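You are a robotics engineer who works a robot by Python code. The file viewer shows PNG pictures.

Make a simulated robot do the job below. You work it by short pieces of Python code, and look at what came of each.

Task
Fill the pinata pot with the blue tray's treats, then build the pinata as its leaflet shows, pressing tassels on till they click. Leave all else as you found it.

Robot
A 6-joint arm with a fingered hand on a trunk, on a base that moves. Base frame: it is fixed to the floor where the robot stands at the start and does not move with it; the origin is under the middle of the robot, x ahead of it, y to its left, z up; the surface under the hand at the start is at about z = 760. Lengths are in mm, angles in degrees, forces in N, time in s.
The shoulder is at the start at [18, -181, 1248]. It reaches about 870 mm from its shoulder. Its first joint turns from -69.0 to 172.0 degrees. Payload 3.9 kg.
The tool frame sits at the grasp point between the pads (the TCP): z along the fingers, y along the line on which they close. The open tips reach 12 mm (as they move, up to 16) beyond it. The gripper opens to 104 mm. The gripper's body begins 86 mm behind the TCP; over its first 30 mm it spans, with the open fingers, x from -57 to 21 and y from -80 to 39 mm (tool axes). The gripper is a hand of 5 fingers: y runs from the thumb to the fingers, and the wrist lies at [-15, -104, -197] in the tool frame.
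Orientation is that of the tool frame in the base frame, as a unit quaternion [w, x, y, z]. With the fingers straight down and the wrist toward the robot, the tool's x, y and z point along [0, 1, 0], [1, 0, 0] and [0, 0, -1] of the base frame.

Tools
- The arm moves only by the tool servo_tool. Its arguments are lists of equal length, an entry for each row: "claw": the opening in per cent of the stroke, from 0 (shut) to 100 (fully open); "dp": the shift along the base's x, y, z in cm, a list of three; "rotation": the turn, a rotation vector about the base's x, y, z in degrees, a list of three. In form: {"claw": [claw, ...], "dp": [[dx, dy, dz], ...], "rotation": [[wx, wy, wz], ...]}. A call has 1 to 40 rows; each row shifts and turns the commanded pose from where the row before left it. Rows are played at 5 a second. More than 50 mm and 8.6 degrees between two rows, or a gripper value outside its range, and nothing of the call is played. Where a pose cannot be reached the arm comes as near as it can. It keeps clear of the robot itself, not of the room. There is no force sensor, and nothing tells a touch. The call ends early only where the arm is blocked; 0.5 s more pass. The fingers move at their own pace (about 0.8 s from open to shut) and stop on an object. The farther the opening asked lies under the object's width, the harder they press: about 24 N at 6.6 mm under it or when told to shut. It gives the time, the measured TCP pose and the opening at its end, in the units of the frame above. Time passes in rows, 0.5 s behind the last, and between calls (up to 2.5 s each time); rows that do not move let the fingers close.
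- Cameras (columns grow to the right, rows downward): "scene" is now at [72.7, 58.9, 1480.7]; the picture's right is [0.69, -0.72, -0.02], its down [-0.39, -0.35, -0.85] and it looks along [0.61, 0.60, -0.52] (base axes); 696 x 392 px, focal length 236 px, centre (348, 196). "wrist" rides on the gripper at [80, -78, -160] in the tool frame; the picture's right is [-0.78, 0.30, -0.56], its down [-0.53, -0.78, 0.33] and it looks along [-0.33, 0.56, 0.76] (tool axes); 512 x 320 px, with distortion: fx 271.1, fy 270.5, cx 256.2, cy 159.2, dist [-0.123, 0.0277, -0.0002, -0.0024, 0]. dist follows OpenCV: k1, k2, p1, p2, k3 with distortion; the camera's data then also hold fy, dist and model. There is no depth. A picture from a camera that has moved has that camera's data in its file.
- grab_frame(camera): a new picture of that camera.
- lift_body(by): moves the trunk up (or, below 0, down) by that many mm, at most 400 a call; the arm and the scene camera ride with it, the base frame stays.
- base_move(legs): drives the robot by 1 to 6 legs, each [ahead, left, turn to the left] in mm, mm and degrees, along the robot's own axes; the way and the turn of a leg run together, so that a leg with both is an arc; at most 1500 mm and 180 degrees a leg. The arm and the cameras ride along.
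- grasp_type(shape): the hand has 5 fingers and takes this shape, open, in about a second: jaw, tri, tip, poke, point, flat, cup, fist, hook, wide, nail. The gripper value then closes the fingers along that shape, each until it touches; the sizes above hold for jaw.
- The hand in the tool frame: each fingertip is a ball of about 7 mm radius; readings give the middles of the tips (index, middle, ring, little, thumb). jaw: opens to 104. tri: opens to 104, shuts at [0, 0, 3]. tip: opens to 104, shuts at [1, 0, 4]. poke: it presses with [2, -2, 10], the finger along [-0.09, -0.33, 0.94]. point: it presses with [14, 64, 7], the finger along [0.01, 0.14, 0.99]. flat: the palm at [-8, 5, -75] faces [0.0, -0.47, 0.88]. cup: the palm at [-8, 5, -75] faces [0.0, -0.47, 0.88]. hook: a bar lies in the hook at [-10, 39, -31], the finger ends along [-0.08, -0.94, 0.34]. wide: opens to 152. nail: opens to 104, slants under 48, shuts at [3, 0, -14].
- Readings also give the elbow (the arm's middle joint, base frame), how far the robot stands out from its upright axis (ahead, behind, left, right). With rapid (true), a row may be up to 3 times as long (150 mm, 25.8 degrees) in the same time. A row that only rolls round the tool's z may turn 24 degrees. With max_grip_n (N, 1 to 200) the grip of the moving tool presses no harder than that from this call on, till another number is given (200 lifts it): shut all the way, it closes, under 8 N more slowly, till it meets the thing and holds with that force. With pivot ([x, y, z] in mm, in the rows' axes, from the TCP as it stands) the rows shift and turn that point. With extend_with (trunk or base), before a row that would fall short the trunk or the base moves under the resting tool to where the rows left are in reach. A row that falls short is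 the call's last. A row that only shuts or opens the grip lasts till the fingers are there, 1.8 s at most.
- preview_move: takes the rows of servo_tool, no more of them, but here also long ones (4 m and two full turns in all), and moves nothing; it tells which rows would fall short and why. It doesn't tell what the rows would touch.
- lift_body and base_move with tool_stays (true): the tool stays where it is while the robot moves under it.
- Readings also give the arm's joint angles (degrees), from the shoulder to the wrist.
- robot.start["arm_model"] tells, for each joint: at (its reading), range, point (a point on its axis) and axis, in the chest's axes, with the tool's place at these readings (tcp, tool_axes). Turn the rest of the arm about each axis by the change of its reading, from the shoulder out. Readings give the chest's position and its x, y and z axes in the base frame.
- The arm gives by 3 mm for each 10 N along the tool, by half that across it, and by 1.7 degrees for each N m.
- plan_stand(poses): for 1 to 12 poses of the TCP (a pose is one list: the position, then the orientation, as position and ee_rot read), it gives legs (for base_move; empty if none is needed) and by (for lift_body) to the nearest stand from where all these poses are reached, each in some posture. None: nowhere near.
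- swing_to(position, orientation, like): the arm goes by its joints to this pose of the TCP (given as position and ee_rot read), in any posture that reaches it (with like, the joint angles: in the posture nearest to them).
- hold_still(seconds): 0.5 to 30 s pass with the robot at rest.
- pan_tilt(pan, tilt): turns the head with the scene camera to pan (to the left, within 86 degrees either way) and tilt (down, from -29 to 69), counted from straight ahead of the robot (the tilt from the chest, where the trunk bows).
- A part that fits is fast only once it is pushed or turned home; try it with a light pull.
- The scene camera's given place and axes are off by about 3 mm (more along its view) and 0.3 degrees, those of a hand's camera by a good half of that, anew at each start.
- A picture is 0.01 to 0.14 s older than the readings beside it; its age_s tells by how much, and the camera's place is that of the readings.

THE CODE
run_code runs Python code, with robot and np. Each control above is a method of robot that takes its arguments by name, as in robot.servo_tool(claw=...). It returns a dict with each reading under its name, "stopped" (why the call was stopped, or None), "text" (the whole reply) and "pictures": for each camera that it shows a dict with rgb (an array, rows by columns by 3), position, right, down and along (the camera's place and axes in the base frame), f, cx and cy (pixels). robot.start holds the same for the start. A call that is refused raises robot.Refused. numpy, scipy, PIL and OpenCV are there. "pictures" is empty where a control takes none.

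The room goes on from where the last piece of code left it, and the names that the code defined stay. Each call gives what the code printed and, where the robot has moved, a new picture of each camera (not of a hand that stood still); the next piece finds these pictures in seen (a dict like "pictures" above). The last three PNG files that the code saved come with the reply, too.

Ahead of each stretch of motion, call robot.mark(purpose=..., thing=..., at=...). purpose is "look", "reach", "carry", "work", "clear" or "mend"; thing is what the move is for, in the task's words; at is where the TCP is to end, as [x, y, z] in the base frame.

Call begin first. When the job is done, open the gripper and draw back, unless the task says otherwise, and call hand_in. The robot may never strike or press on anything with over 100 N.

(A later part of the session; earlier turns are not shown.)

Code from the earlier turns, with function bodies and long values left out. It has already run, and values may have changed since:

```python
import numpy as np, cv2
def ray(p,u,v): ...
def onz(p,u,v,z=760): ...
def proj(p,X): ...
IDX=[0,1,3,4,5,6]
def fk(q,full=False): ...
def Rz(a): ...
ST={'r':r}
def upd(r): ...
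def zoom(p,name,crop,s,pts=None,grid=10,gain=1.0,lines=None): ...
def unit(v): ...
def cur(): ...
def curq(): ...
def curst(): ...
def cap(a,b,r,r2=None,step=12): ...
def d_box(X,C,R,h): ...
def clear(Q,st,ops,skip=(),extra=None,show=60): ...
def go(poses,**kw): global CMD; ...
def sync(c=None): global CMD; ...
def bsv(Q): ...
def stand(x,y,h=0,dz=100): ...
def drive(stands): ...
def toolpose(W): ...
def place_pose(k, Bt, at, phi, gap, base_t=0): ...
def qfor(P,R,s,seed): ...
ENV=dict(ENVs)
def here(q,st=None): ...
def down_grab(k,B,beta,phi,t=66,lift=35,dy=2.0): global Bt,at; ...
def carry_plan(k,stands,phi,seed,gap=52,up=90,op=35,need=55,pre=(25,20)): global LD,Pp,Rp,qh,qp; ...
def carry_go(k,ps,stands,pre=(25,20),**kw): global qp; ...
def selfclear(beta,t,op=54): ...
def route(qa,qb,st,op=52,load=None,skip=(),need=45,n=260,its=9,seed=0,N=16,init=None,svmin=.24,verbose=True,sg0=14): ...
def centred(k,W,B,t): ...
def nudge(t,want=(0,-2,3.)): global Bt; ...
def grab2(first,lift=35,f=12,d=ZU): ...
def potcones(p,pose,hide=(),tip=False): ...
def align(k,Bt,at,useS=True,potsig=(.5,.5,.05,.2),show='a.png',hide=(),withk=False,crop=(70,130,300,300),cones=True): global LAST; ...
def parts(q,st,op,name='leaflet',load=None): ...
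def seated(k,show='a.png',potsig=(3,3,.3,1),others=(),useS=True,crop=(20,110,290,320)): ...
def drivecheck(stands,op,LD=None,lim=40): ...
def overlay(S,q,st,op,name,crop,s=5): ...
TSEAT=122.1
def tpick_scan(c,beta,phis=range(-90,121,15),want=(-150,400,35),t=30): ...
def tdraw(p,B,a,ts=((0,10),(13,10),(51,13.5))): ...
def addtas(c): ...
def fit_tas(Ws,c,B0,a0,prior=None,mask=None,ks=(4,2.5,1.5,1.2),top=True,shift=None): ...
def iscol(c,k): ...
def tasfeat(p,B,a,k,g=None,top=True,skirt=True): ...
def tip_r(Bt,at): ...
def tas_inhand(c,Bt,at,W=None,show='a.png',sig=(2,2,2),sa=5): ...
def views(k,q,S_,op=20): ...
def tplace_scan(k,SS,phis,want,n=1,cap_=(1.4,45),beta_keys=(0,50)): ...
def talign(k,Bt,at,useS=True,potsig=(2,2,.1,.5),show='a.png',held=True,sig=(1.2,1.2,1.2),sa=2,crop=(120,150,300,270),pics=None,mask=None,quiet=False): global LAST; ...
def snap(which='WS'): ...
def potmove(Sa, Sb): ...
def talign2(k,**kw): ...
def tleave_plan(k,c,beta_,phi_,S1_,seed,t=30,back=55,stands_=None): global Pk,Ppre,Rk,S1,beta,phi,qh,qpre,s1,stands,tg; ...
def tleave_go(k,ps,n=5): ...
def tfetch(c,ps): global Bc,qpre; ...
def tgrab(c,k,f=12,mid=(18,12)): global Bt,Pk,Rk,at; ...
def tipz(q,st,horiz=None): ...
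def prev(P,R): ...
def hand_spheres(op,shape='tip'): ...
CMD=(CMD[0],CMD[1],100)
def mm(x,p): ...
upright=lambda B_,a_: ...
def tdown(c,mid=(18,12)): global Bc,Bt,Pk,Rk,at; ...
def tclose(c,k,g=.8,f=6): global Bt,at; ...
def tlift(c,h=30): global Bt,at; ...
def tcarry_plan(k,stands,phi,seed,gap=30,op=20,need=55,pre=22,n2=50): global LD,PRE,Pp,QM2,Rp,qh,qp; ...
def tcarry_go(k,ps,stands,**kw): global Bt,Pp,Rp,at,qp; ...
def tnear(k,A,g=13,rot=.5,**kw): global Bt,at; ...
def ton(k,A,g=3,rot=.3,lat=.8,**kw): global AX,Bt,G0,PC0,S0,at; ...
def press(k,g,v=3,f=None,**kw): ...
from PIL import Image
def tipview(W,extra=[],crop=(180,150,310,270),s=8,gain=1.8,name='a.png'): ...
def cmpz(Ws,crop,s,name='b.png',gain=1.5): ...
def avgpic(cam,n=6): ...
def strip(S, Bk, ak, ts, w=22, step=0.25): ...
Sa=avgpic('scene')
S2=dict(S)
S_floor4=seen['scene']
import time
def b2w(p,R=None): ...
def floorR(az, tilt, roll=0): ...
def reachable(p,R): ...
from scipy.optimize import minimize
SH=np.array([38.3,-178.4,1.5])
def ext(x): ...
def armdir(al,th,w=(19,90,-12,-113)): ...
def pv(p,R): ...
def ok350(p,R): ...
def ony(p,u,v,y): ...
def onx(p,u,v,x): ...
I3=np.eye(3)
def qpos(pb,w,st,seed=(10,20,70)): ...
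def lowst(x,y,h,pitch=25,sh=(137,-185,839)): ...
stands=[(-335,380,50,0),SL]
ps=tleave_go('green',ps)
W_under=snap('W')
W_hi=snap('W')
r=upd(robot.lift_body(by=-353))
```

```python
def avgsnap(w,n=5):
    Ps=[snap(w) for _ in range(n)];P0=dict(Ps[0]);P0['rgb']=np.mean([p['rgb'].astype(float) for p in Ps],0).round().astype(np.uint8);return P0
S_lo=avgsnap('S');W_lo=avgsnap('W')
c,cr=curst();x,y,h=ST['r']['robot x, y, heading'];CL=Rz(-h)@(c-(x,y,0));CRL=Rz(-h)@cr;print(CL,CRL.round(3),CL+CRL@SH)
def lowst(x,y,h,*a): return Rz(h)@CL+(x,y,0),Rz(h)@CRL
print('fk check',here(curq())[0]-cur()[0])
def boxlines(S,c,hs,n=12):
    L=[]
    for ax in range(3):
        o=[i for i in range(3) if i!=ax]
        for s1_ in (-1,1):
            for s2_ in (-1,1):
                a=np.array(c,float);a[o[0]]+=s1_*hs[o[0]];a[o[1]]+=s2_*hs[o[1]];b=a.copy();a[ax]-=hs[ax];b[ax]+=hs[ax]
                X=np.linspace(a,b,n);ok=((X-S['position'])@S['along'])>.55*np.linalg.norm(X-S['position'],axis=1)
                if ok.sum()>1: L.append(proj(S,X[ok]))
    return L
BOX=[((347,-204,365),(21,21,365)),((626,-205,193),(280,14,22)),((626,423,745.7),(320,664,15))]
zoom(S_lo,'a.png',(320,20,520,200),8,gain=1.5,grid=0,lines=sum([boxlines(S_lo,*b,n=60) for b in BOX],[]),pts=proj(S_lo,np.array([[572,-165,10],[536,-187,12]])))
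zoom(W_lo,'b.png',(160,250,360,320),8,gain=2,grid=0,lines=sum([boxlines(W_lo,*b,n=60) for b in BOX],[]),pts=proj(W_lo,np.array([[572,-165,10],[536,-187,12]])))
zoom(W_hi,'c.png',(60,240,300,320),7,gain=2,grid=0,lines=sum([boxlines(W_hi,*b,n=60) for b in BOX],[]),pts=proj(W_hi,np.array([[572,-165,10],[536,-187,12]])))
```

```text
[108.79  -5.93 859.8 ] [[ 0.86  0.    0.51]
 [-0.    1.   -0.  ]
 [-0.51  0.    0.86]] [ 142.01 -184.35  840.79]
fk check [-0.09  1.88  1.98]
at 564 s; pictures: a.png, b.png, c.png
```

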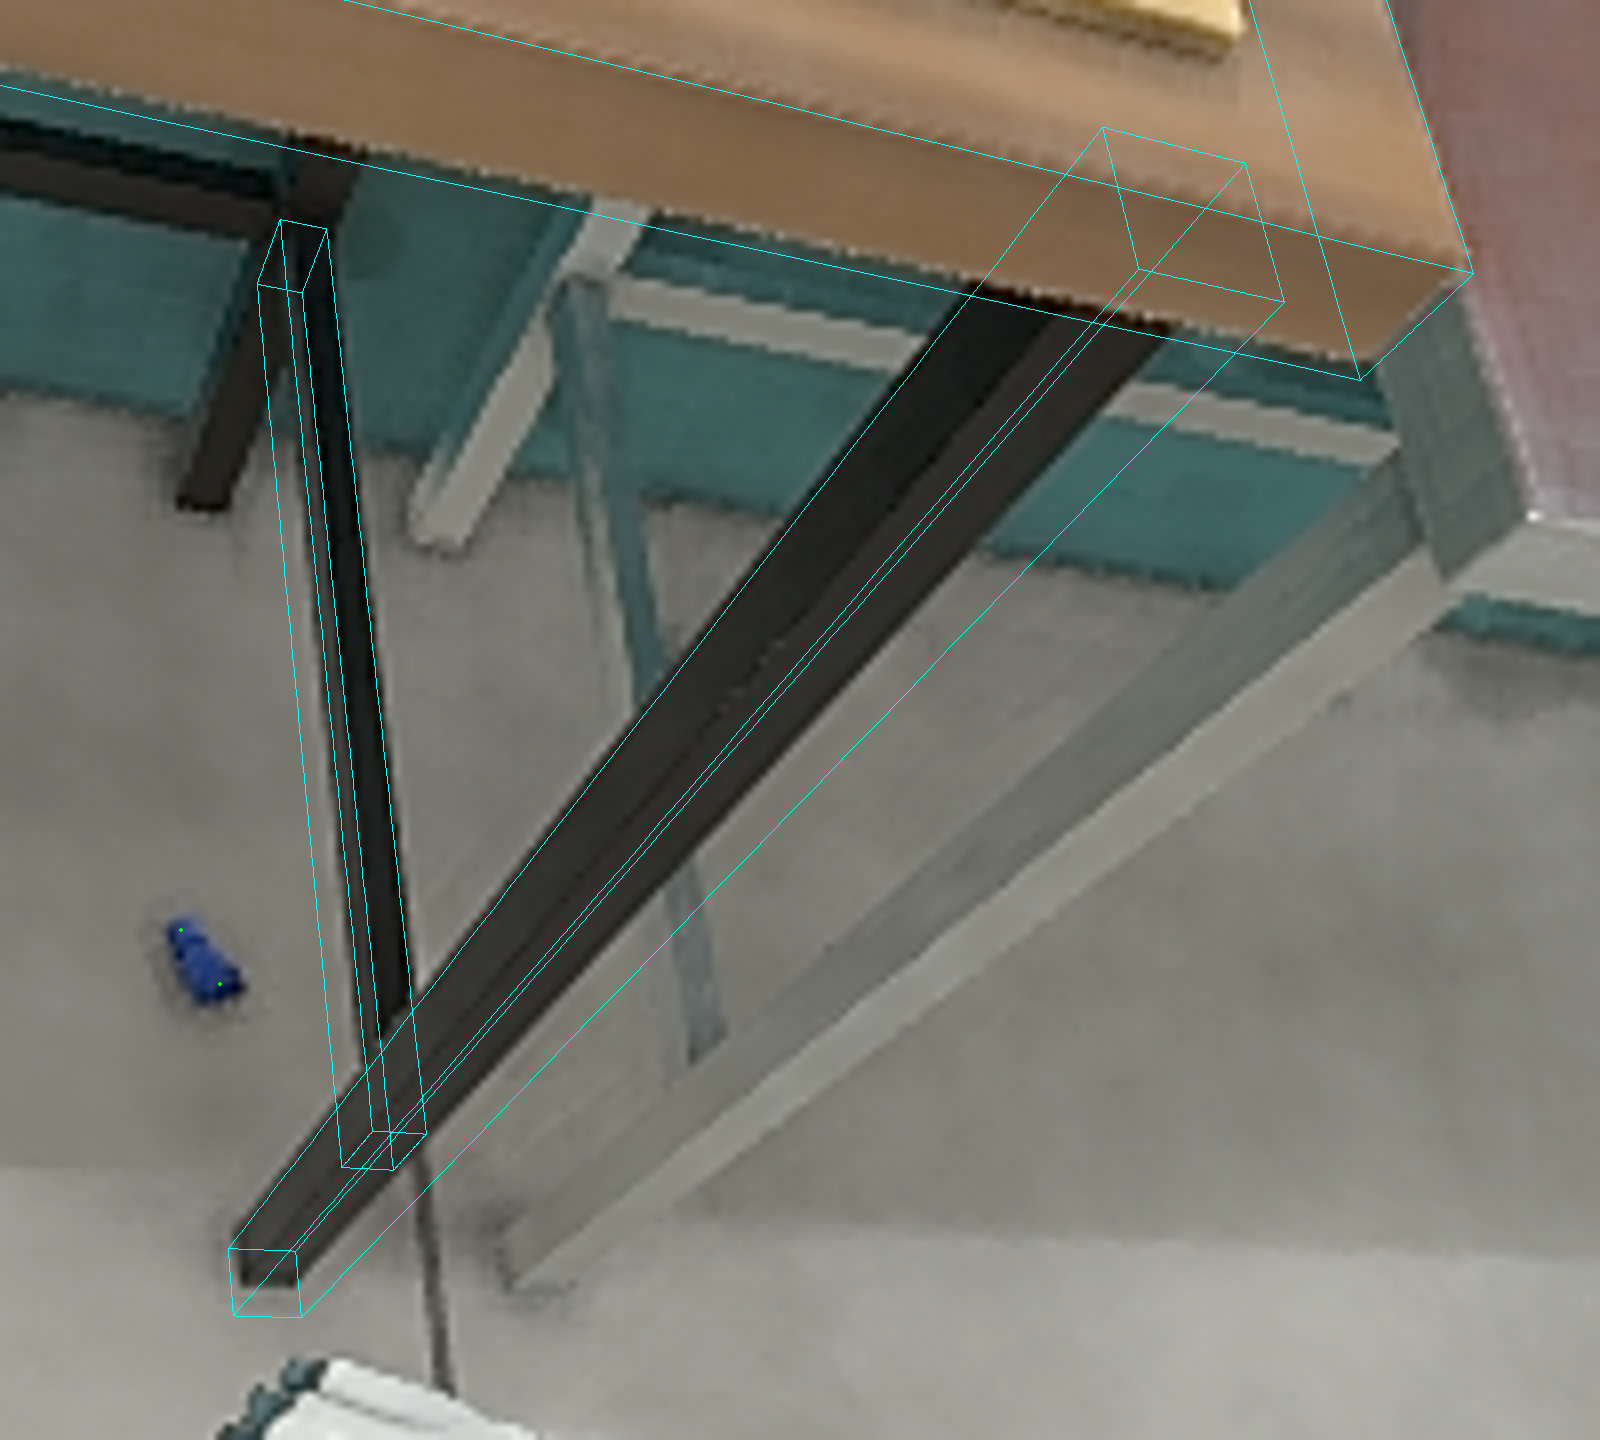

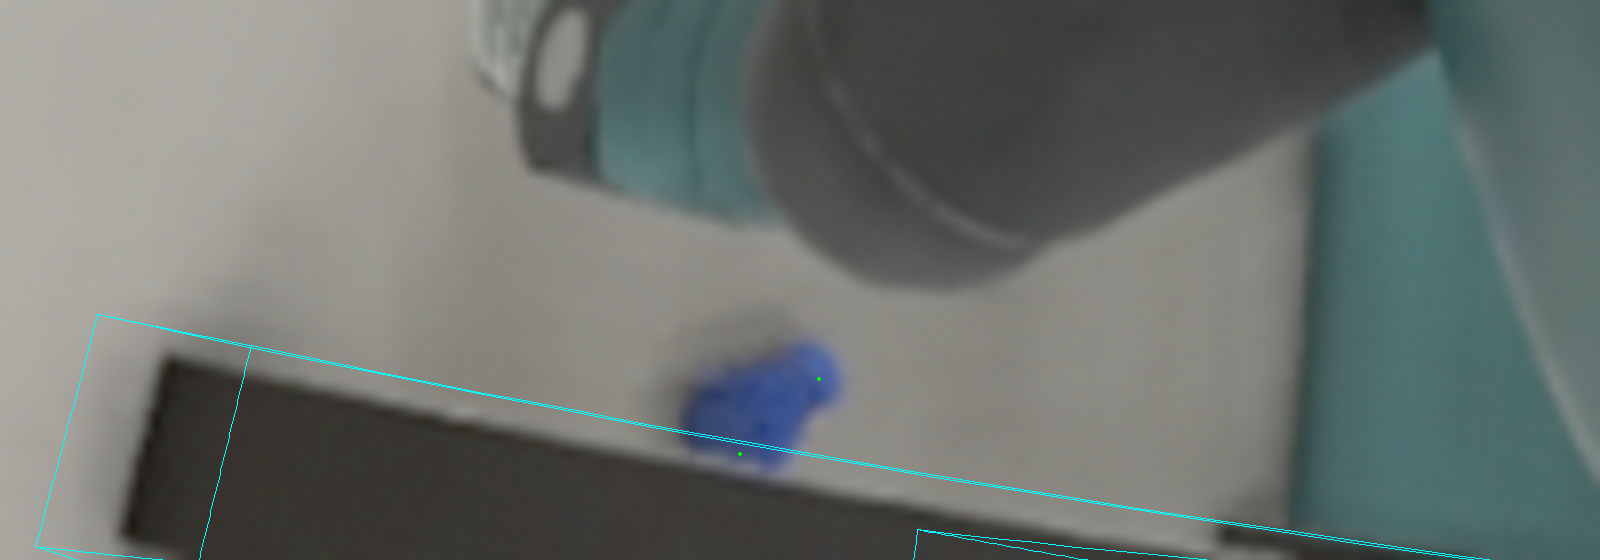

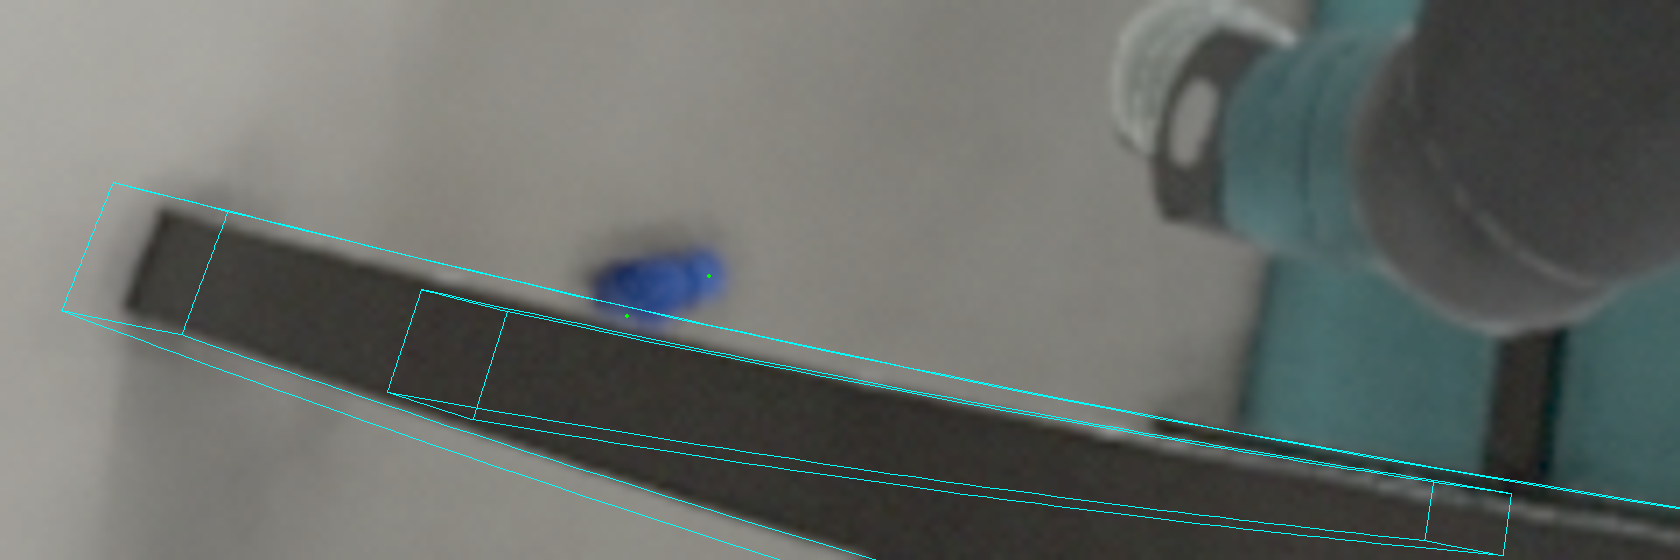

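```python
def tri3(obs):
    Am=np.zeros((3,3));b=np.zeros(3)
    for p,u,v in obs:
        o,d=ray(p,u,v);d=unit(d);M=np.eye(3)-np.outer(d,d);w=1/np.linalg.norm(o-(450,-190,0))**2;Am+=w*M;b+=w*M@o
    X=np.linalg.solve(Am,b);return X.round(1),[np.round(proj(p,X)-(u,v),1).tolist() for p,u,v in obs]
for nm,obs in [('leg FL',[(S_lo,349.5,179.9),(W_lo,180.1,293.9),(W_hi,82.6,269.5)]),('leg FR',[(S_lo,356.6,180.1),(W_lo,174.5,316.8),(W_hi,77.5,283.5)]),('collar',[(S_lo,342.4,135.1),(W_lo,261.4,296),(W_hi,161.2,278.4)]),('skirt',[(S_lo,347,143.5),(W_lo,250.8,304.5),(W_hi,148,282.4)])]:
    print(nm,*tri3(obs),[onz(*o,z=0 if 'leg' in nm else 11).round() for o in obs])
print('leg BL',onz(S_lo,348.3,173.5,0))
f=lambda a,b:(320+a/8-.5,20+b/8-.5)
print('top corner',onz(S_lo,*f(1468,275),760.7),'edge',onz(S_lo,*f(420,10),760.7),'lower edge',onx(S_lo,*f(600,195),306),onx(S_lo,*f(1350,358),306))
print('stretcher edges',[ony(S_lo,*f(a,b),y_).round() for a,b,y_ in [(330,750,-195),(378,750,-215),(362,1040,-195),(410,1000,-215)]])
print(S_lo['position'],W_lo['position'])
zoom(W_lo,'b.png',(260,0,512,180),5,gain=2.2,grid=0,lines=boxlines(W_lo,(626,1040,193),(280,12,12),n=40)+boxlines(W_lo,(890,423,193),(12,620,12),n=40))
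zoom(S_lo,'a.png',(180,170,696,392),3,gain=1.6,grid=0)
```

```text
leg FL [ 345.7 -188.    -0.2] [[-0.1, 0.2], [0.0, 0.1], [0.1, 0.1]] [array([ 347., -189.,    0.]), array([ 345., -188.,    0.]), array([ 345., -188.,    0.])]
leg FR [ 345.3 -221.6    1.2] [[-0.4, 0.2], [0.3, -0.1], [-0.4, 0.6]] [array([ 347., -224.,    0.]), array([ 346., -222.,    0.]), array([ 346., -220.,    0.])]
collar [ 575.  -163.8    7.1] [[-0.8, 0.3], [0.2, 0.3], [-0.1, 0.2]] [array([ 575., -167.,   11.]), array([ 568., -163.,   11.]), array([ 572., -163.,   11.])]
skirt [ 528.5 -183.8   13.7] [[-0.4, 0.1], [0.2, -0.1], [-0.3, 0.6]] [array([ 531., -187.,   11.]), array([ 532., -184.,   11.]), array([ 531., -182.,   11.])]
leg BL [ 378.61 -185.14    0.  ]
top corner [ 305.19 -239.2   760.7 ] edge [307.96   9.08 760.7 ] lower edge [306.   -40.27 735.05] [ 306.   -232.89  735.52]
stretcher edges [array([ 570., -195.,  200.]), array([ 562., -215.,  216.]), array([ 401., -195.,  204.]), array([ 415., -215.,  222.])]
[-28.25 139.78 994.17] [  20.59 -180.85  350.13]
at 564 s; pictures: b.png, a.png
```

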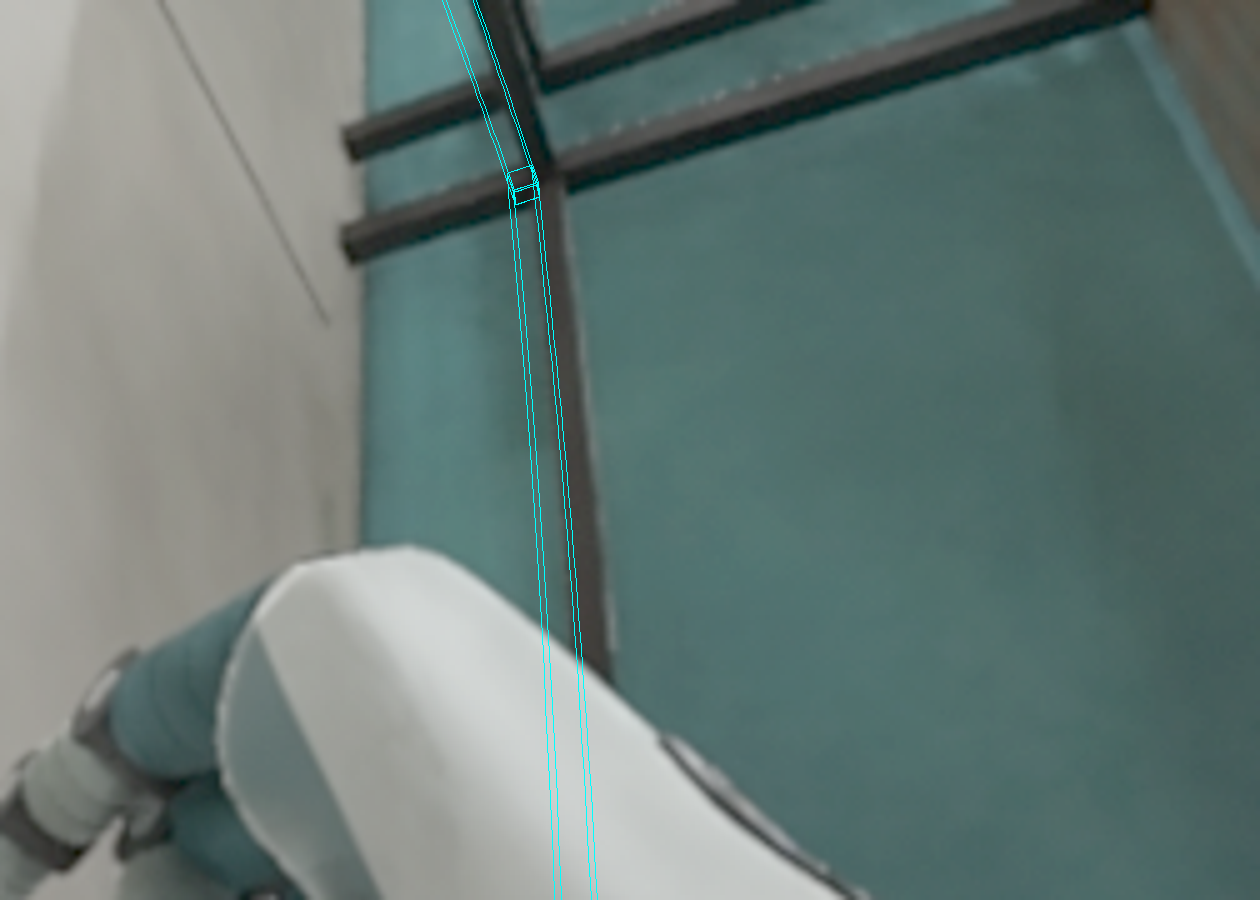

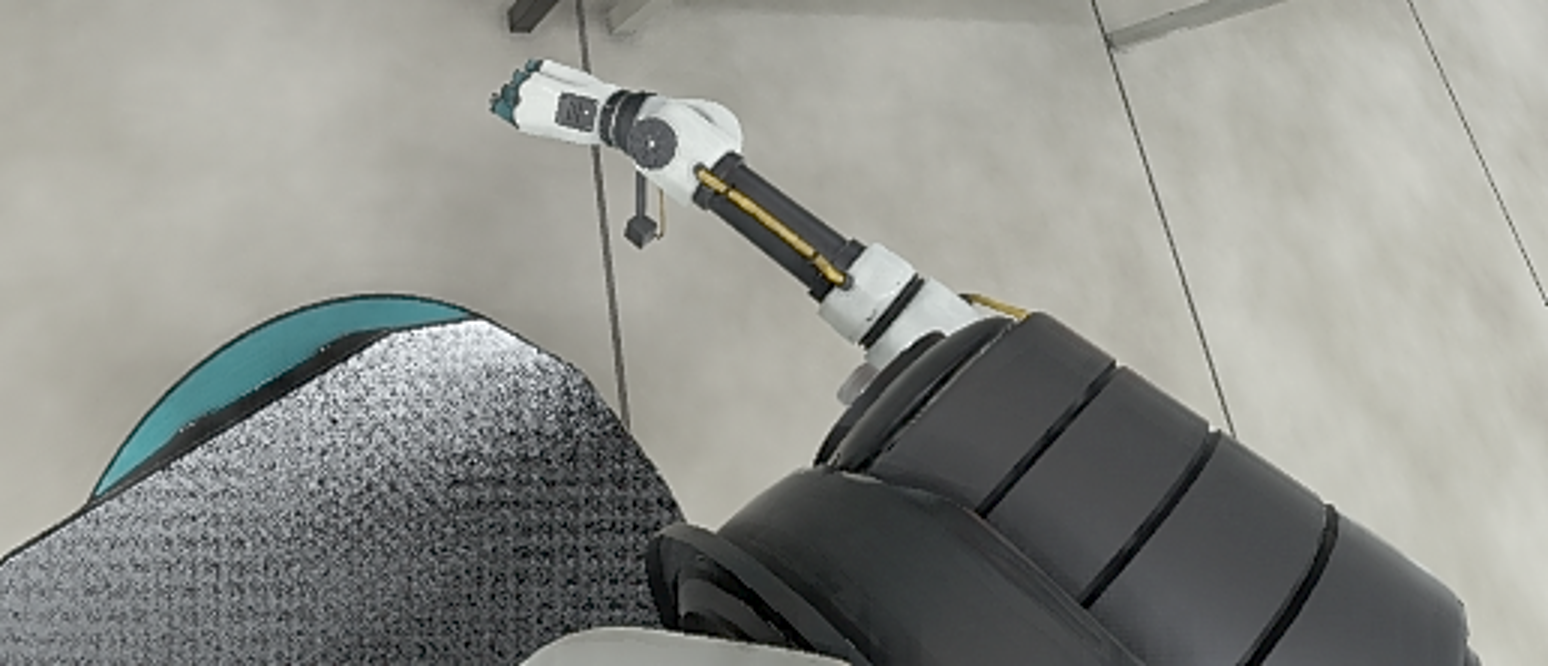

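```python
ENV['table']=lambda X:d_box(X,np.array([626,423,748.1]),I3,np.array([320,664,12.6]))
ENV['legs']=lambda X:np.min([d_box(X,np.array([x,y,368.]),I3,np.array([17.5,17.5,368])) for x,y in ((363,-204.7),(363,1052),(360,1230),(358,-373))],0)
ENV['stretch']=lambda X:np.min([d_box(X,np.array([626,y,217.]),I3,np.array([280,13,18])) for y in (-205,1052)],0)
TCOL=np.array([574,-164,9.]);TSK=np.array([531,-184,13.])
HS_TIP=hand_spheres
def open_hand(tips):
    S=[];kx=(10,-8,-26,-43);kz=(-66,-66,-68,-72)
    for t,x,z in zip(tips[:4],kx,kz):
        t=np.array(t,float);kn=np.array([x,36,z]);d=t-kn;L=np.linalg.norm(d);n=np.array([0,d[2],-d[1]])/L;bend=np.sqrt(max(0,(92 if x>-40 else 76)**2-L*L))/2
        mid=kn+d/2+n*bend*.8;S+=[cap(t,mid,7.5,10,6),cap(mid,kn,10,13,8),cap(kn,[x*.8-3,-25,-108],15,20)]
    t=np.array(tips[4],float);mid=np.array([2+.5*t[0],.5*t[1]-25,-40]);S+=[cap(t,mid,7.5,12,6),cap(mid,[3,-35,-90],13,19,8)]
    S+=[cap([-15,-45,-118],[-15,-104,-197],36,42),cap([20,-85,-175],[80,-82,-168],13,13),np.array([[83,-82,-168,24]])]
    return np.vstack(S)
TIPS={'jaw':[[6,59,3],[-11,59,4],[-28,60,0],[-43,57,-19],[0,-60,2]],'wide':[[8,87,-13],[-10,87,-12],[-28,86,-16],[-44,78,-34],[0,-85,-10]],'flat':[[12,106,-21],[-8,106,-19],[-30,104,-24],[-52,90,-38],[42,10,-50]]}
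def parts(q,st,H):
    c,cr=st;p,R,pts,ax=fk(q,True);w=pts[4];j=w-ax[4]*61.9
    out=dict(hand=np.c_[p+H[:,:3]@R.T,H[:,3]],wrist=cap(w-ax[4]*75,w+ax[4]*12,38,40,15),fore=np.vstack([cap(pts[3]+ax[3]*45,j,32,32,15),cap(pts[2],pts[3]+ax[3]*20,52,43,15)]),upper=cap(pts[1],pts[2],RU,52,8))
    for v in out.values(): v[:,:3]=c+v[:,:3]@cr.T
    return out
RU=58
def gaps(q,st,H,names=('table','legs','stretch')):
    o=parts(q,st,H);return {(n,k):float((ENV[n](v[:,:3])-v[:,3]).min()) for n in names for k,v in o.items()}
def tipsw(q,st,T):
    p,R=here(q,st);return p+np.array(T,float)@R.T
def Q7(x): return np.array([x[0],x[1],0,x[2],x[3],x[4],x[5]])
def rake_opt(shape,tgt,fi=1,x0=None,hrange=(0,55),j6max=-8,j4min=22,yaw=None,verbose=True):
    T=TIPS[shape];H=open_hand(T)
    def un(x): return Q7(x[3:9]),lowst(*x[:3])
    def cons(x):
        q,st=un(x);g=gaps(q,st,H);t=tipsw(q,st,T)
        c=[v-x[9] for v in g.values()]+list(t[:,2]-8)+[np.linalg.norm(np.array(x[:2])-(345,-205))-284-40]
        return np.array(c)/10
    def eq(x):
        q,st=un(x);t=tipsw(q,st,T);e=list((t[fi]-tgt)/10)
        if yaw is not None: d=t[0]-t[2];e.append((np.degrees(np.arctan2(d[1],d[0]))-yaw)/10)
        return np.array(e)
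    x0=x0 if x0 is not None else [0,0,20,45,15,30,90,-12,-100,0]
    r=minimize(lambda x:-x[9]/10,x0,method='SLSQP',constraints=[dict(type='ineq',fun=cons),dict(type='eq',fun=eq)],bounds=[(-200,90),(-400,400),hrange,(-60,160),(-10,100),(j4min,120),(-160,160),(-100,j6max),(-165,165),(-80,60)],options=dict(maxiter=200,ftol=1e-5))
    q,st=un(r.x)
    if verbose:
        t=tipsw(q,st,T);d=t[0]-t[2]
        print(shape,tgt,'ok' if r.success else 'FAIL','margin %.1f'%r.x[9],'base',r.x[:3].round(),'q',q[IDX].round(),'sv %.3f'%bsv(q[None])[0],'sh',(st[0]+st[1]@SH).round(),'z',t[:,2].round(),'yaw %.0f'%np.degrees(np.arctan2(d[1],d[0])),{k:round(v) for k,v in gaps(q,st,H).items() if v<r.x[9]+3})
    return r.x
for sh in ('jaw','wide','flat'):
    for tg_ in ((562,-196,12),(592,-162,12),(580,-186,12)):
        for j7 in (-100,-20):
            rake_opt(sh,np.array(tg_),x0=[0,0,20,45,15,30,90,-12,j7,0])
```

```text
jaw [ 562 -196   12] ok margin -28.2 base [27. -6. 28.] q [ 39.  18.  22.  56. -18. -72.] sv 0.030 sh [ 239. -102.  841.] z [10. 12. 18. 39. 52.] yaw 140 {('table', 'upper'): -28, ('legs', 'fore'): -28, ('stretch', 'hand'): -28}
jaw [ 562 -196   12] ok margin -25.5 base [90. 60.  2.] q [  44.    7.   24.   42.  -20. -103.] sv 0.064 sh [ 238. -119.  841.] z [ 8. 12. 20. 42. 53.] yaw 159 {('table', 'upper'): -26, ('legs', 'fore'): -26, ('stretch', 'hand'): -26}
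jaw [ 592 -162   12] ok margin -27.4 base [  14. -109.   44.] q [ 37.  13.  22.  20.  -9. 110.] sv 0.075 sh [ 244. -143.  841.] z [19. 12.  8. 18. 90.] yaw 10 {('table', 'upper'): -27, ('stretch', 'hand'): -27}
jaw [ 592 -162   12] ok margin -27.4 base [  15. -104.   43.] q [ 37.  13.  22.  21.  -9. 119.] sv 0.073 sh [ 244. -142.  841.] z [19. 12.  8. 17. 97.] yaw -2 {('table', 'upper'): -27, ('stretch', 'hand'): -27}
jaw [ 580 -186   12] ok margin -31.6 base [90. 32.  5.] q [ 42.   6.  25.  45. -18. -80.] sv 0.071 sh [ 249. -139.  841.] z [10. 12. 18. 40. 41.] yaw 135 {('table', 'upper'): -32, ('legs', 'fore'): -32, ('legs', 'upper'): -32, ('stretch', 'hand'): -32}
jaw [ 580 -186   12] ok margin -23.7 base [  16. -107.   41.] q [ 36.  11.  22.  -3. -14. 135.] sv 0.115 sh [ 244. -152.  841.] z [18. 12.  9. 21. 85.] yaw 3 {('table', 'upper'): -24, ('legs', 'fore'): -24, ('legs', 'upper'): -23, ('stretch', 'hand'): -24}
wide [ 562 -196   12] ok margin 2.9 base [ -18. -122.   54.] q [ 32.  15.  22.   3. -17. 109.] sv 0.118 sh [ 215. -116.  841.] z [16. 12. 13. 29. 86.] yaw 34 {('table', 'upper'): 3, ('legs', 'fore'): 3, ('stretch', 'hand'): 3, ('stretch', 'wrist'): 5}
wide [ 562 -196   12] ok margin -22.8 base [27. 17. 28.] q [ 36.  18.  22.  45. -14. -72.] sv 0.042 sh [238. -80. 841.] z [ 8. 12. 21. 44. 81.] yaw 148 {('table', 'upper'): -23, ('legs', 'fore'): -23, ('stretch', 'hand'): -23}
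wide [ 592 -162   12] ok margin -33.7 base [84. 10.  8.] q [ 43.   5.  23.  36. -14. -85.] sv 0.061 sh [ 250. -154.  841.] z [ 8. 12. 21. 44. 62.] yaw 146 {('table', 'upper'): -34, ('legs', 'fore'): -34, ('legs', 'upper'): -34, ('stretch', 'hand'): -34}
wide [ 592 -162   12] ok margin -10.4 base [25.  5. 21.] q [ 42.   7.  23.  25. -12.  78.] sv 0.083 sh [ 224. -115.  841.] z [ 20.  12.   8.  19. 117.] yaw 11 {('table', 'upper'): -10, ('stretch', 'wrist'): -10}
wide [ 580 -186   12] ok margin -24.6 base [90. 42.  3.] q [ 42.   5.  23.  27. -15. -78.] sv 0.085 sh [ 241. -135.  841.] z [ 8. 12. 21. 44. 70.] yaw 144 {('table', 'upper'): -25, ('legs', 'fore'): -25, ('legs', 'upper'): -24, ('stretch', 'hand'): -25, ('stretch', 'wrist'): -22}
wide [ 580 -186   12] ok margin -24.6 base [90. 42.  3.] q [ 42.   5.  24.  28. -15. -78.] sv 0.086 sh [ 242. -134.  841.] z [ 8. 12. 21. 44. 69.] yaw 143 {('table', 'upper'): -25, ('legs', 'fore'): -25, ('legs', 'upper'): -23, ('stretch', 'hand'): -25, ('stretch', 'wrist'): -22}
flat [ 562 -196   12] ok margin 18.5 base [ -36. -118.   55.] q [ 33.  16.  22.   4. -18. 109.] sv 0.116 sh [ 197. -107.  841.] z [17. 12. 13. 28. 90.] yaw 32 {('table', 'upper'): 19, ('legs', 'fore'): 19, ('stretch', 'hand'): 19, ('stretch', 'wrist'): 20}
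flat [ 562 -196   12] ok margin -15.3 base [84. 87.  0.] q [ 45.   8.  23.  17. -29. -57.] sv 0.108 sh [226. -98. 841.] z [12. 12. 20. 41. 81.] yaw 131 {('table', 'upper'): -15, ('legs', 'fore'): -15, ('stretch', 'hand'): -15}
flat [ 592 -162   12] ok margin 9.5 base [ -32. -131.   55.] q [ 36.  17.  22.  24. -12.  96.] sv 0.074 sh [ 201. -121.  841.] z [ 20.  12.  10.  21. 104.] yaw 27 {('table', 'upper'): 10, ('stretch', 'wrist'): 10}
flat [ 592 -162   12] ok margin 7.5 base [ -7. -10.  28.] q [ 41.   9.  24.  22. -13.  84.] sv 0.098 sh [ 205. -104.  841.] z [ 21.  12.   8.  17. 109.] yaw 14 {('table', 'upper'): 7, ('stretch', 'wrist'): 7}
flat [ 580 -186   12] ok margin 11.5 base [ -31. -127.   55.] q [ 34.  16.  22.  12. -17.  99.] sv 0.103 sh [ 201. -116.  841.] z [18. 12. 12. 26. 94.] yaw 35 {('table', 'upper'): 11, ('legs', 'fore'): 11, ('stretch', 'hand'): 11, ('stretch', 'wrist'): 11}
flat [ 580 -186   12] ok margin 11.5 base [ -31. -127.   55.] q [ 34.  16.  22.  12. -17.  99.] sv 0.103 sh [ 201. -116.  841.] z [18. 12. 12. 26. 94.] yaw 35 {('table', 'upper'): 11, ('legs', 'fore'): 11, ('stretch', 'hand'): 11, ('stretch', 'wrist'): 11}
at 564 s; pictures: none, as the robot has not moved
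```

```python
Bt_y,at_y=np.array([20,-2,28.5]),unit(np.array([-.619,.056,-.783]))
P_,R_=place_pose('yellow',Bt_y,at_y,26,13.8,TSEAT);st_=stand(68.4,545.7,57.8,2);q_=qfor(np.array([739.9,711,946.]),R_,st_,np.array([35,48,0,74,59,-93,21.]));print(q_)
Sa_=dict(S_floor4);print(Sa['position'],S2['position'],Sa['rgb'].dtype)
Sy=dict(S2);Sy['rgb']=np.clip(S2['rgb'],0,255).astype(np.uint8)
def armrings(S,q,st,ds=(60,85,110,135,160,200,250,300),r=58):
    c,cr=st;p,R,pts,ax=fk(q,True);a=c+cr@pts[1];u=cr@unit(pts[2]-pts[1]);e1=cr@ax[1];e2=np.cross(u,e1);th=np.linspace(0,2*np.pi,48)
    return [proj(S,a+d*u+r*(np.outer(np.cos(th),e1)+np.outer(np.sin(th),e2))) for d in ds]
zoom(Sy,'a.png',(380,90,696,392),5,gain=1.7,grid=0,lines=armrings(Sy,q_,st_,ds=(110,160,210,260),r=50))
```

```text
[ 33.54  46.39   0.    76.3   57.45 -92.26  22.61]
[ 149.1  583.5 1458.5] [ 149.64  583.56 1455.79] float64
at 564 s; pictures: a.png
```

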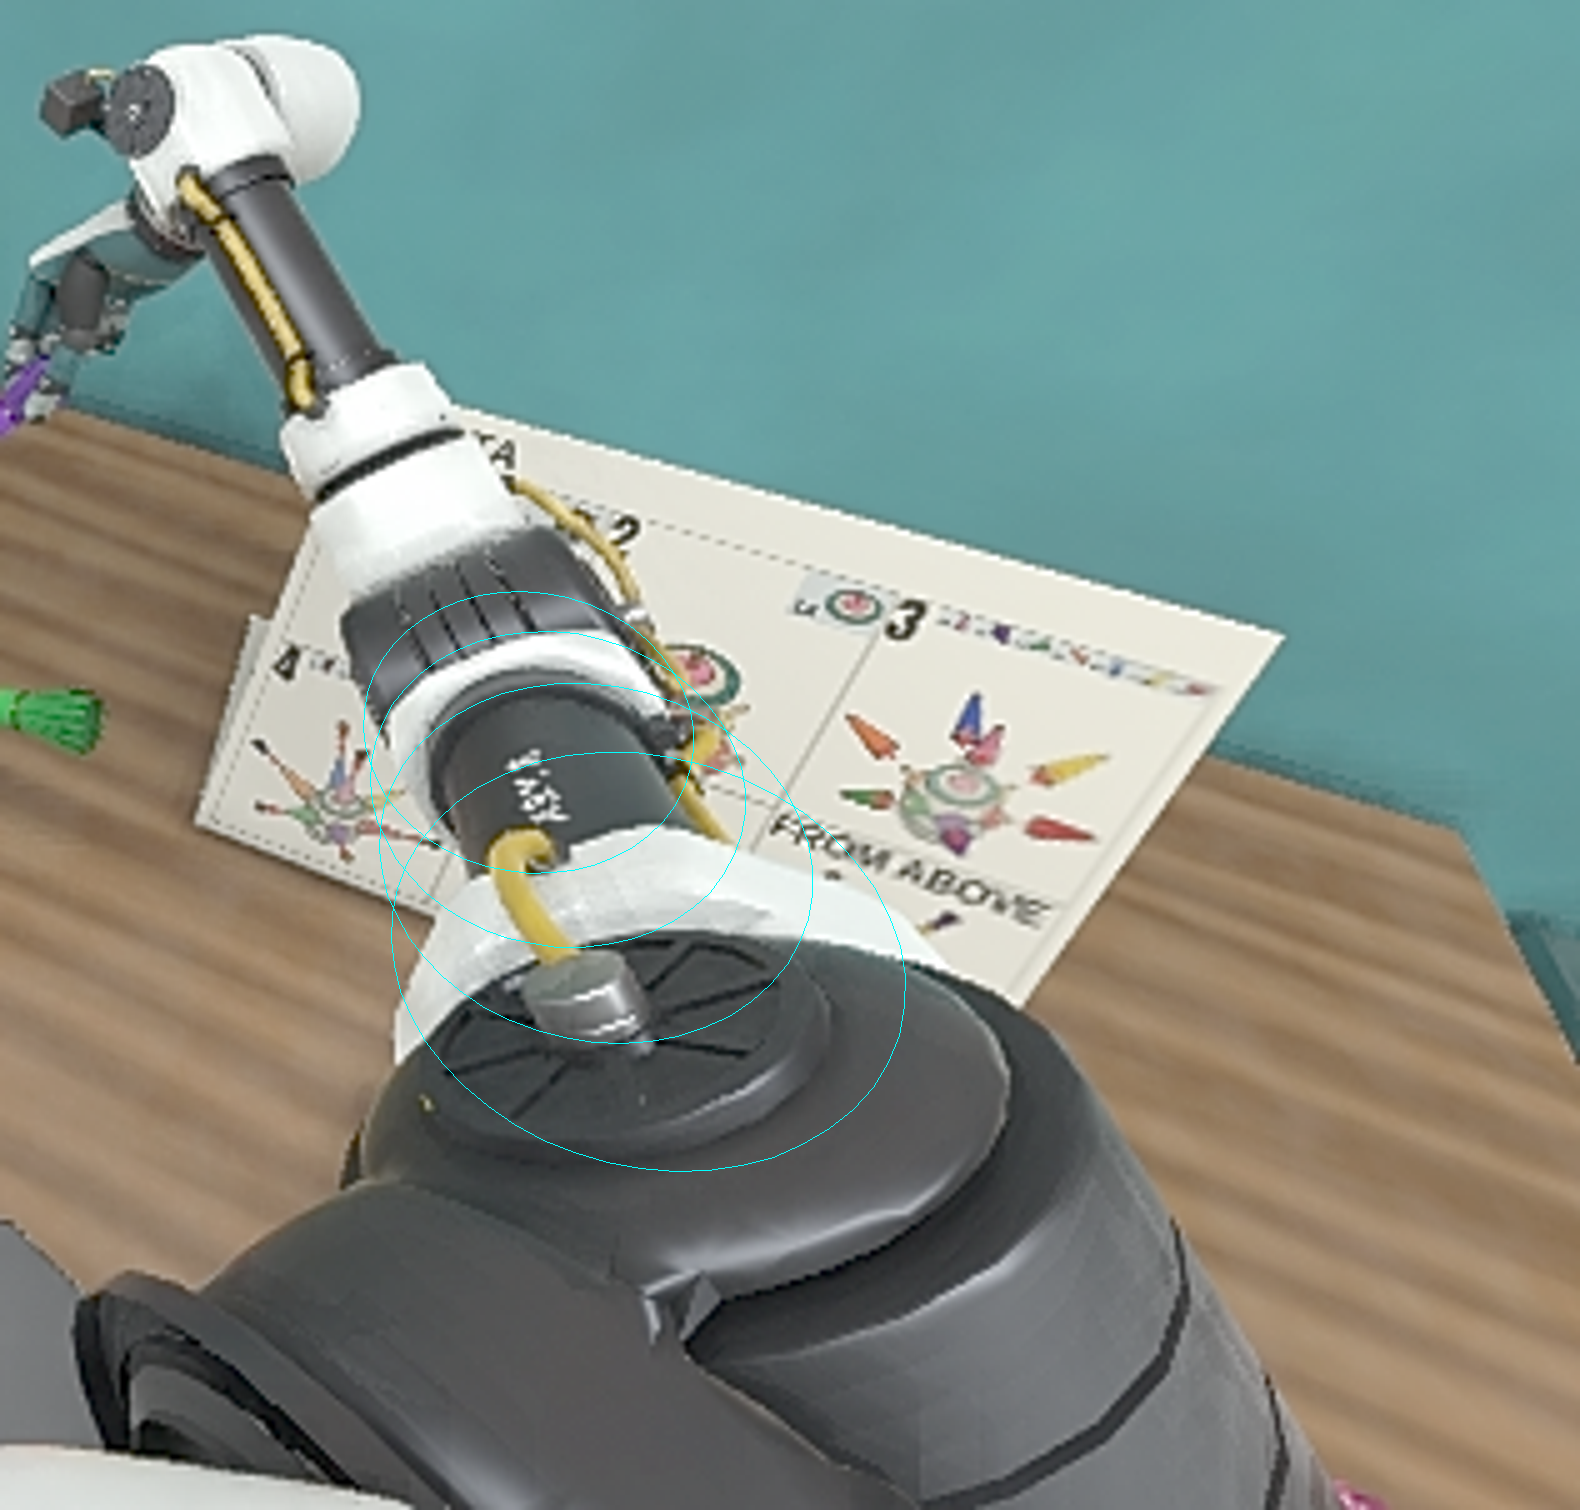

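```python
RU=55
def rake_opt(shape,tgt,fi=1,x0=None,hrange=(0,70),j6r=(-100,-8),j4min=22,yaw=None,ytol=0,zmax=None,svmin=0,lim=None):
    T=TIPS[shape];H=open_hand(T)[::2]
    def un(x): return Q7(x[3:9]),lowst(*x[:3])
    def cons(x):
        q,st=un(x);g=gaps(q,st,H);t=tipsw(q,st,T)
        c=[v-x[9] for v in g.values()]+list(t[:,2]-8)+[np.linalg.norm(np.array(x[:2])-(345,-205))-284-40]
        if yaw is not None:
            d=t[0]-t[2];e=(np.degrees(np.arctan2(d[1],d[0]))-yaw+180)%360-180;c+=[ytol-e,ytol+e]
        if zmax is not None: c+=list(np.array(zmax)-t[:3,2])
        if svmin: c.append((bsv(q[None])[0]-svmin)*500)
        return np.array(c)/10
    def eq(x):
        q,st=un(x);t=tipsw(q,st,T);return (t[fi]-tgt)[:len(tgt)]/10
    r=minimize(lambda x:-x[9]/10,x0,method='SLSQP',constraints=[dict(type='ineq',fun=cons),dict(type='eq',fun=eq)],bounds=[(-300,90),(-400,500),hrange,(-60,160),(-10,100),(j4min,120),(-155,155),j6r,(-163,163),(-80,60)],options=dict(maxiter=80,ftol=1e-3))
    q,st=un(r.x);t=tipsw(q,st,T);d=t[0]-t[2]
    ok=np.abs(eq(r.x)).max()<.05 and cons(r.x).min()>-.05
    return (r.x[9] if ok else -99),r.x,'%s %s margin %.1f base %s q %s sv %.3f z %s yaw %.0f %s'%(shape,tgt,r.x[9],r.x[:3].round(),q[IDX].round(),bsv(q[None])[0],t[:,2].round(),np.degrees(np.arctan2(d[1],d[0])),[k for k,v in gaps(q,st,H).items() if v<r.x[9]+3])
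def multi(shape,tgt,starts,top=2,**kw):
    o=[]
    for j5,j6,j7 in starts:
        o.append(rake_opt(shape,np.array(tgt,float),x0=[-10,-50,35,38,12,30,j5,j6,j7,0],j6r=(-100,-8) if j6<0 else (8,100),**kw))
    o.sort(key=lambda a:-a[0])
    for a in o[:top]:
        if a[0]>-99: print(a[2])
    return o[0][1]
t0=time.time()
X1=multi('wide',(559,-191,11),[(0,-17,110),(-60,-17,160),(150,17,-40),(90,17,20),(-150,17,-100)],yaw=25,ytol=15,top=3);print(time.time()-t0)
X2=multi('wide',(580,-115,11),[(90,-15,-100),(30,-15,-40),(150,15,-150),(-90,15,70),(-90,-15,70)],yaw=100,ytol=20,top=3);print(time.time()-t0)
```

```text
wide [ 559. -191.   11.] margin 4.2 base [ -7. -50.  37.] q [ 37.  11.  24.   2. -18. 110.] sv 0.140 z [16. 11. 10. 25. 98.] yaw 17 [('table', 'upper'), ('stretch', 'hand'), ('stretch', 'wrist')]
wide [ 559. -191.   11.] margin 2.2 base [ 14. -66.  28.] q [ 37.   4.  22. -28. -12. 134.] sv 0.067 z [ 18.  11.   9.  22. 100.] yaw 13 [('table', 'upper'), ('legs', 'fore'), ('stretch', 'hand'), ('stretch', 'wrist')]
wide [ 559. -191.   11.] margin -6.2 base [ -1. -42.  38.] q [ 35.  16.  22. 125.   8. -32.] sv 0.030 z [19. 11.  8. 20. 53.] yaw 39 [('table', 'upper'), ('legs', 'fore')]
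2.8349416255950928
wide [ 580. -115.   11.] margin 1.3 base [ -7. -45.  37.] q [ 39.  11.  23.  22. -14.  28.] sv 0.090 z [15. 11. 12. 29. 73.] yaw 80 [('table', 'upper')]
wide [ 580. -115.   11.] margin -0.2 base [  1. -62.  32.] q [ 40.   7.  22.  14. -14.  31.] sv 0.105 z [15. 11. 12. 28. 74.] yaw 80 [('table', 'upper'), ('stretch', 'wrist')]
wide [ 580. -115.   11.] margin -15.1 base [  6. -48.  36.] q [  38.   15.   22.  155.   15. -133.] sv 0.081 z [ 8. 11. 19. 41. 46.] yaw 100 [('table', 'upper')]
6.168848037719727
at 564 s; pictures: none, as the robot has not moved
```

```python
X1=multi('flat',(559,-191,11),[(0,-17,110),(30,-17,80)],yaw=25,ytol=15,top=1)
X2=multi('flat',(580,-115,11),[(90,-15,-100),(30,-15,-40)],yaw=100,ytol=20,top=1)
X2=multi('flat',(592,-158,11),[(90,-15,-100),(30,-15,-40)],yaw=100,ytol=25,top=1)
def pinch_opt(tgt,x0,tilt=10,hrange=(0,80),j6r=(-100,-12),j4min=24,yaw=None,svmin=.1,cap_m=40):
    H=HS_TIP(46)[::2];T=[[0,17,3.5],[0,-17,3.3]]
    def un(x): return Q7(x[3:9]),lowst(*x[:3])
    def cons(x):
        q,st=un(x);g=gaps(q,st,H);p,R=here(q,st);o=parts(q,st,H);al=np.vstack([o['hand'],o['wrist'],o['fore']])
        low=al[al[:,2]<450];c=[v-x[9] for v in g.values()]+[np.linalg.norm(np.array(x[:2])-(345,-205))-324,(np.sin(np.radians(tilt))-R[2,1])*100,(np.sin(np.radians(tilt))+R[2,1])*100,(bsv(q[None])[0]-svmin)*500,(np.linalg.norm(low[:,:2]-x[:2],axis=1)-low[:,3]).min()-284-15]
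        if yaw is not None: e=(np.degrees(np.arctan2(R[1,1],R[0,1]))-yaw+180)%360-180;c+=[5-e,5+e]
        return np.array(c)/10
    def eq(x):
        q,st=un(x);return (tipsw(q,st,T).mean(0)-tgt)/10
    r=minimize(lambda x:-x[9]/10,x0,method='SLSQP',constraints=[dict(type='ineq',fun=cons),dict(type='eq',fun=eq)],bounds=[(-500,90),(-400,700),hrange,(-60,160),(-10,100),(j4min,120),(-155,155),j6r,(-163,163),(-80,cap_m)],options=dict(maxiter=80,ftol=1e-3))
    q,st=un(r.x);p,R=here(q,st);ok=np.abs(eq(r.x)).max()<.05 and cons(r.x).min()>-.05
    return (r.x[9] if ok else -99),r.x,'%s margin %.1f base %s q %s sv %.3f yaw %.0f ytilt %.0f xtilt %.0f hdist %.0f'%(tgt,r.x[9],r.x[:3].round(),q[IDX].round(),bsv(q[None])[0],np.degrees(np.arctan2(R[1,1],R[0,1])),np.degrees(np.arcsin(R[2,1])),np.degrees(np.arcsin(R[2,0])),np.linalg.norm((p-st[0]-st[1]@SH)[:2]))
for tg_ in [(480,-60,11),(440,-40,11),(400,0,11)]:
    o=[pinch_opt(np.array(tg_,float),[-10,0,45,38,12,30,j5,-20,j7,0]) for j5,j7 in [(90,-100),(30,-40),(0,100),(-60,40),(120,-150)]];o.sort(key=lambda a:-a[0])
    for a in o[:2]: print(a[2] if a[0]>-99 else 'none')
```

```text
flat [ 559. -191.   11.] margin 17.7 base [-25. -43.  41.] q [ 35.  14.  28.  10. -25.  87.] sv 0.173 z [15. 11. 13. 29. 90.] yaw 35 [('table', 'upper'), ('stretch', 'hand'), ('stretch', 'wrist')]
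flat [ 580. -115.   11.] margin 20.8 base [-30. -34.  38.] q [ 39.  11.  22.  16. -18.  32.] sv 0.098 z [15. 11. 14. 31. 81.] yaw 80 [('table', 'upper'), ('stretch', 'wrist')]
flat [ 592. -158.   11.] margin 6.3 base [-14. -58.  38.] q [ 38.  11.  22.   6. -20.  47.] sv 0.116 z [13. 11. 16. 33. 80.] yaw 75 [('table', 'upper'), ('stretch', 'hand'), ('stretch', 'wrist')]
[480. -60.  11.] margin -57.8 base [62. -5. 40.] q [  29.   15.   33.   79.  -32. -120.] sv 0.100 yaw 90 ytilt -10 xtilt -5 hdist 191
[480. -60.  11.] margin -57.9 base [ 61. -12.  42.] q [  28.   16.   34.   83.  -30. -116.] sv 0.101 yaw 86 ytilt -9 xtilt -5 hdist 190
Traceback (most recent call last):
  File "code323", line 18, in <module>
    o=[pinch_opt(np.array(tg_,float),[-10,0,45,38,12,30,j5,-20,j7,0]) for j5,j7 in [(90,-100),(30,-40),(0,100),(-60,40),(120,-150)]];o.sort(key=lambda a:-a[0])
       ~~~~~~~~~^^^^^^^^^^^^^^^^^^^^^^^^^^^^^^^^^^^^^^^^^^^^^^^^^^^^^
  File "code323", line 14, in pinch_opt
    r=minimize(lambda x:-x[9]/10,x0,method='SLSQP',constraints=[dict(type='ineq',fun=cons),dict(type='eq',fun=eq)],bounds=[(-500,90),(-400,700),hrange,(-60,160),(-10,100),(j4min,120),(-155,155),j6r,(-163,163),(-80,cap_m)],options=dict(maxiter=80,ftol=1e-3))
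  File "code323", line 9, in cons
    low=al[al[:,2]<450];c=[v-x[9] for v in g.values()]+[np.linalg.norm(np.array(x[:2])-(345,-205))-324,(np.sin(np.radians(tilt))-R[2,1])*100,(np.sin(np.radians(tilt))+R[2,1])*100,(bsv(q[None])[0]-svmin)*500,(np.linalg.norm(low[:,:2]-x[:2],axis=1)-low[:,3]).min()-284-15]
                                                                                                                                                                                                               ~~~~~~~~~~~~~~~~~~~~~~~~~~~~~~~~~~~~~~~~~~~~~~~~~~~~~^^
ValueError: zero-size array to reduction operation minimum which has no identity
at 564 s; pictures: none, as the robot has not moved
```

```python
r=upd(robot.grasp_type(shape='flat'));sync(100);print(r['text']);W_f=snap('W');S_f=snap('S')
P,R=toolpose(W_f);ft=np.array(r['fingertips'])
zoom(W_f,'a.png',(130,40,430,320),4,gain=1.6,grid=0,pts=proj(W_f,P+ft@R.T))
P,R=cur();zoom(S_f,'b.png',(310,165,440,265),10,gain=1.4,grid=0,pts=proj(S_f,P+ft@R.T))
```

```text
time_s: 565.2
position: [169.4, -121.0, 238.6]
ee_rot: [0.198, 0.086, 0.976, 0.011]
grip_width: 96.2
shape: flat
fingertips: [[11.3, 93.7, -21.8], [-10.3, 99.9, -12.5], [-31.8, 89.1, -15.0], [-53.2, 69.5, -30.6], [44.4, 53.9, -46.6]]
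joint angles: [-8.7, 41.4, 0.0, 102.4, 77.7, -21.8, -87.3]
elbow: [-137.7, -299.0, 628.7]
trunk travel left (down, up): [0.0, 457.0]
robot x, y, heading: [-313.3, 62.5, 25.0]
stands out: [442.0, 307.0, 291.0, 482.0]
chest position: [-212.1, 103.2, 859.7]
chest axes: [[0.7774, 0.3623, -0.5142], [-0.4206, 0.9073, 0.0034], [0.4678, 0.2136, 0.8576]]
head pan, tilt: [-32.9, 46.1]
at 565 s; pictures: scene, wrist, a.png, b.png
```

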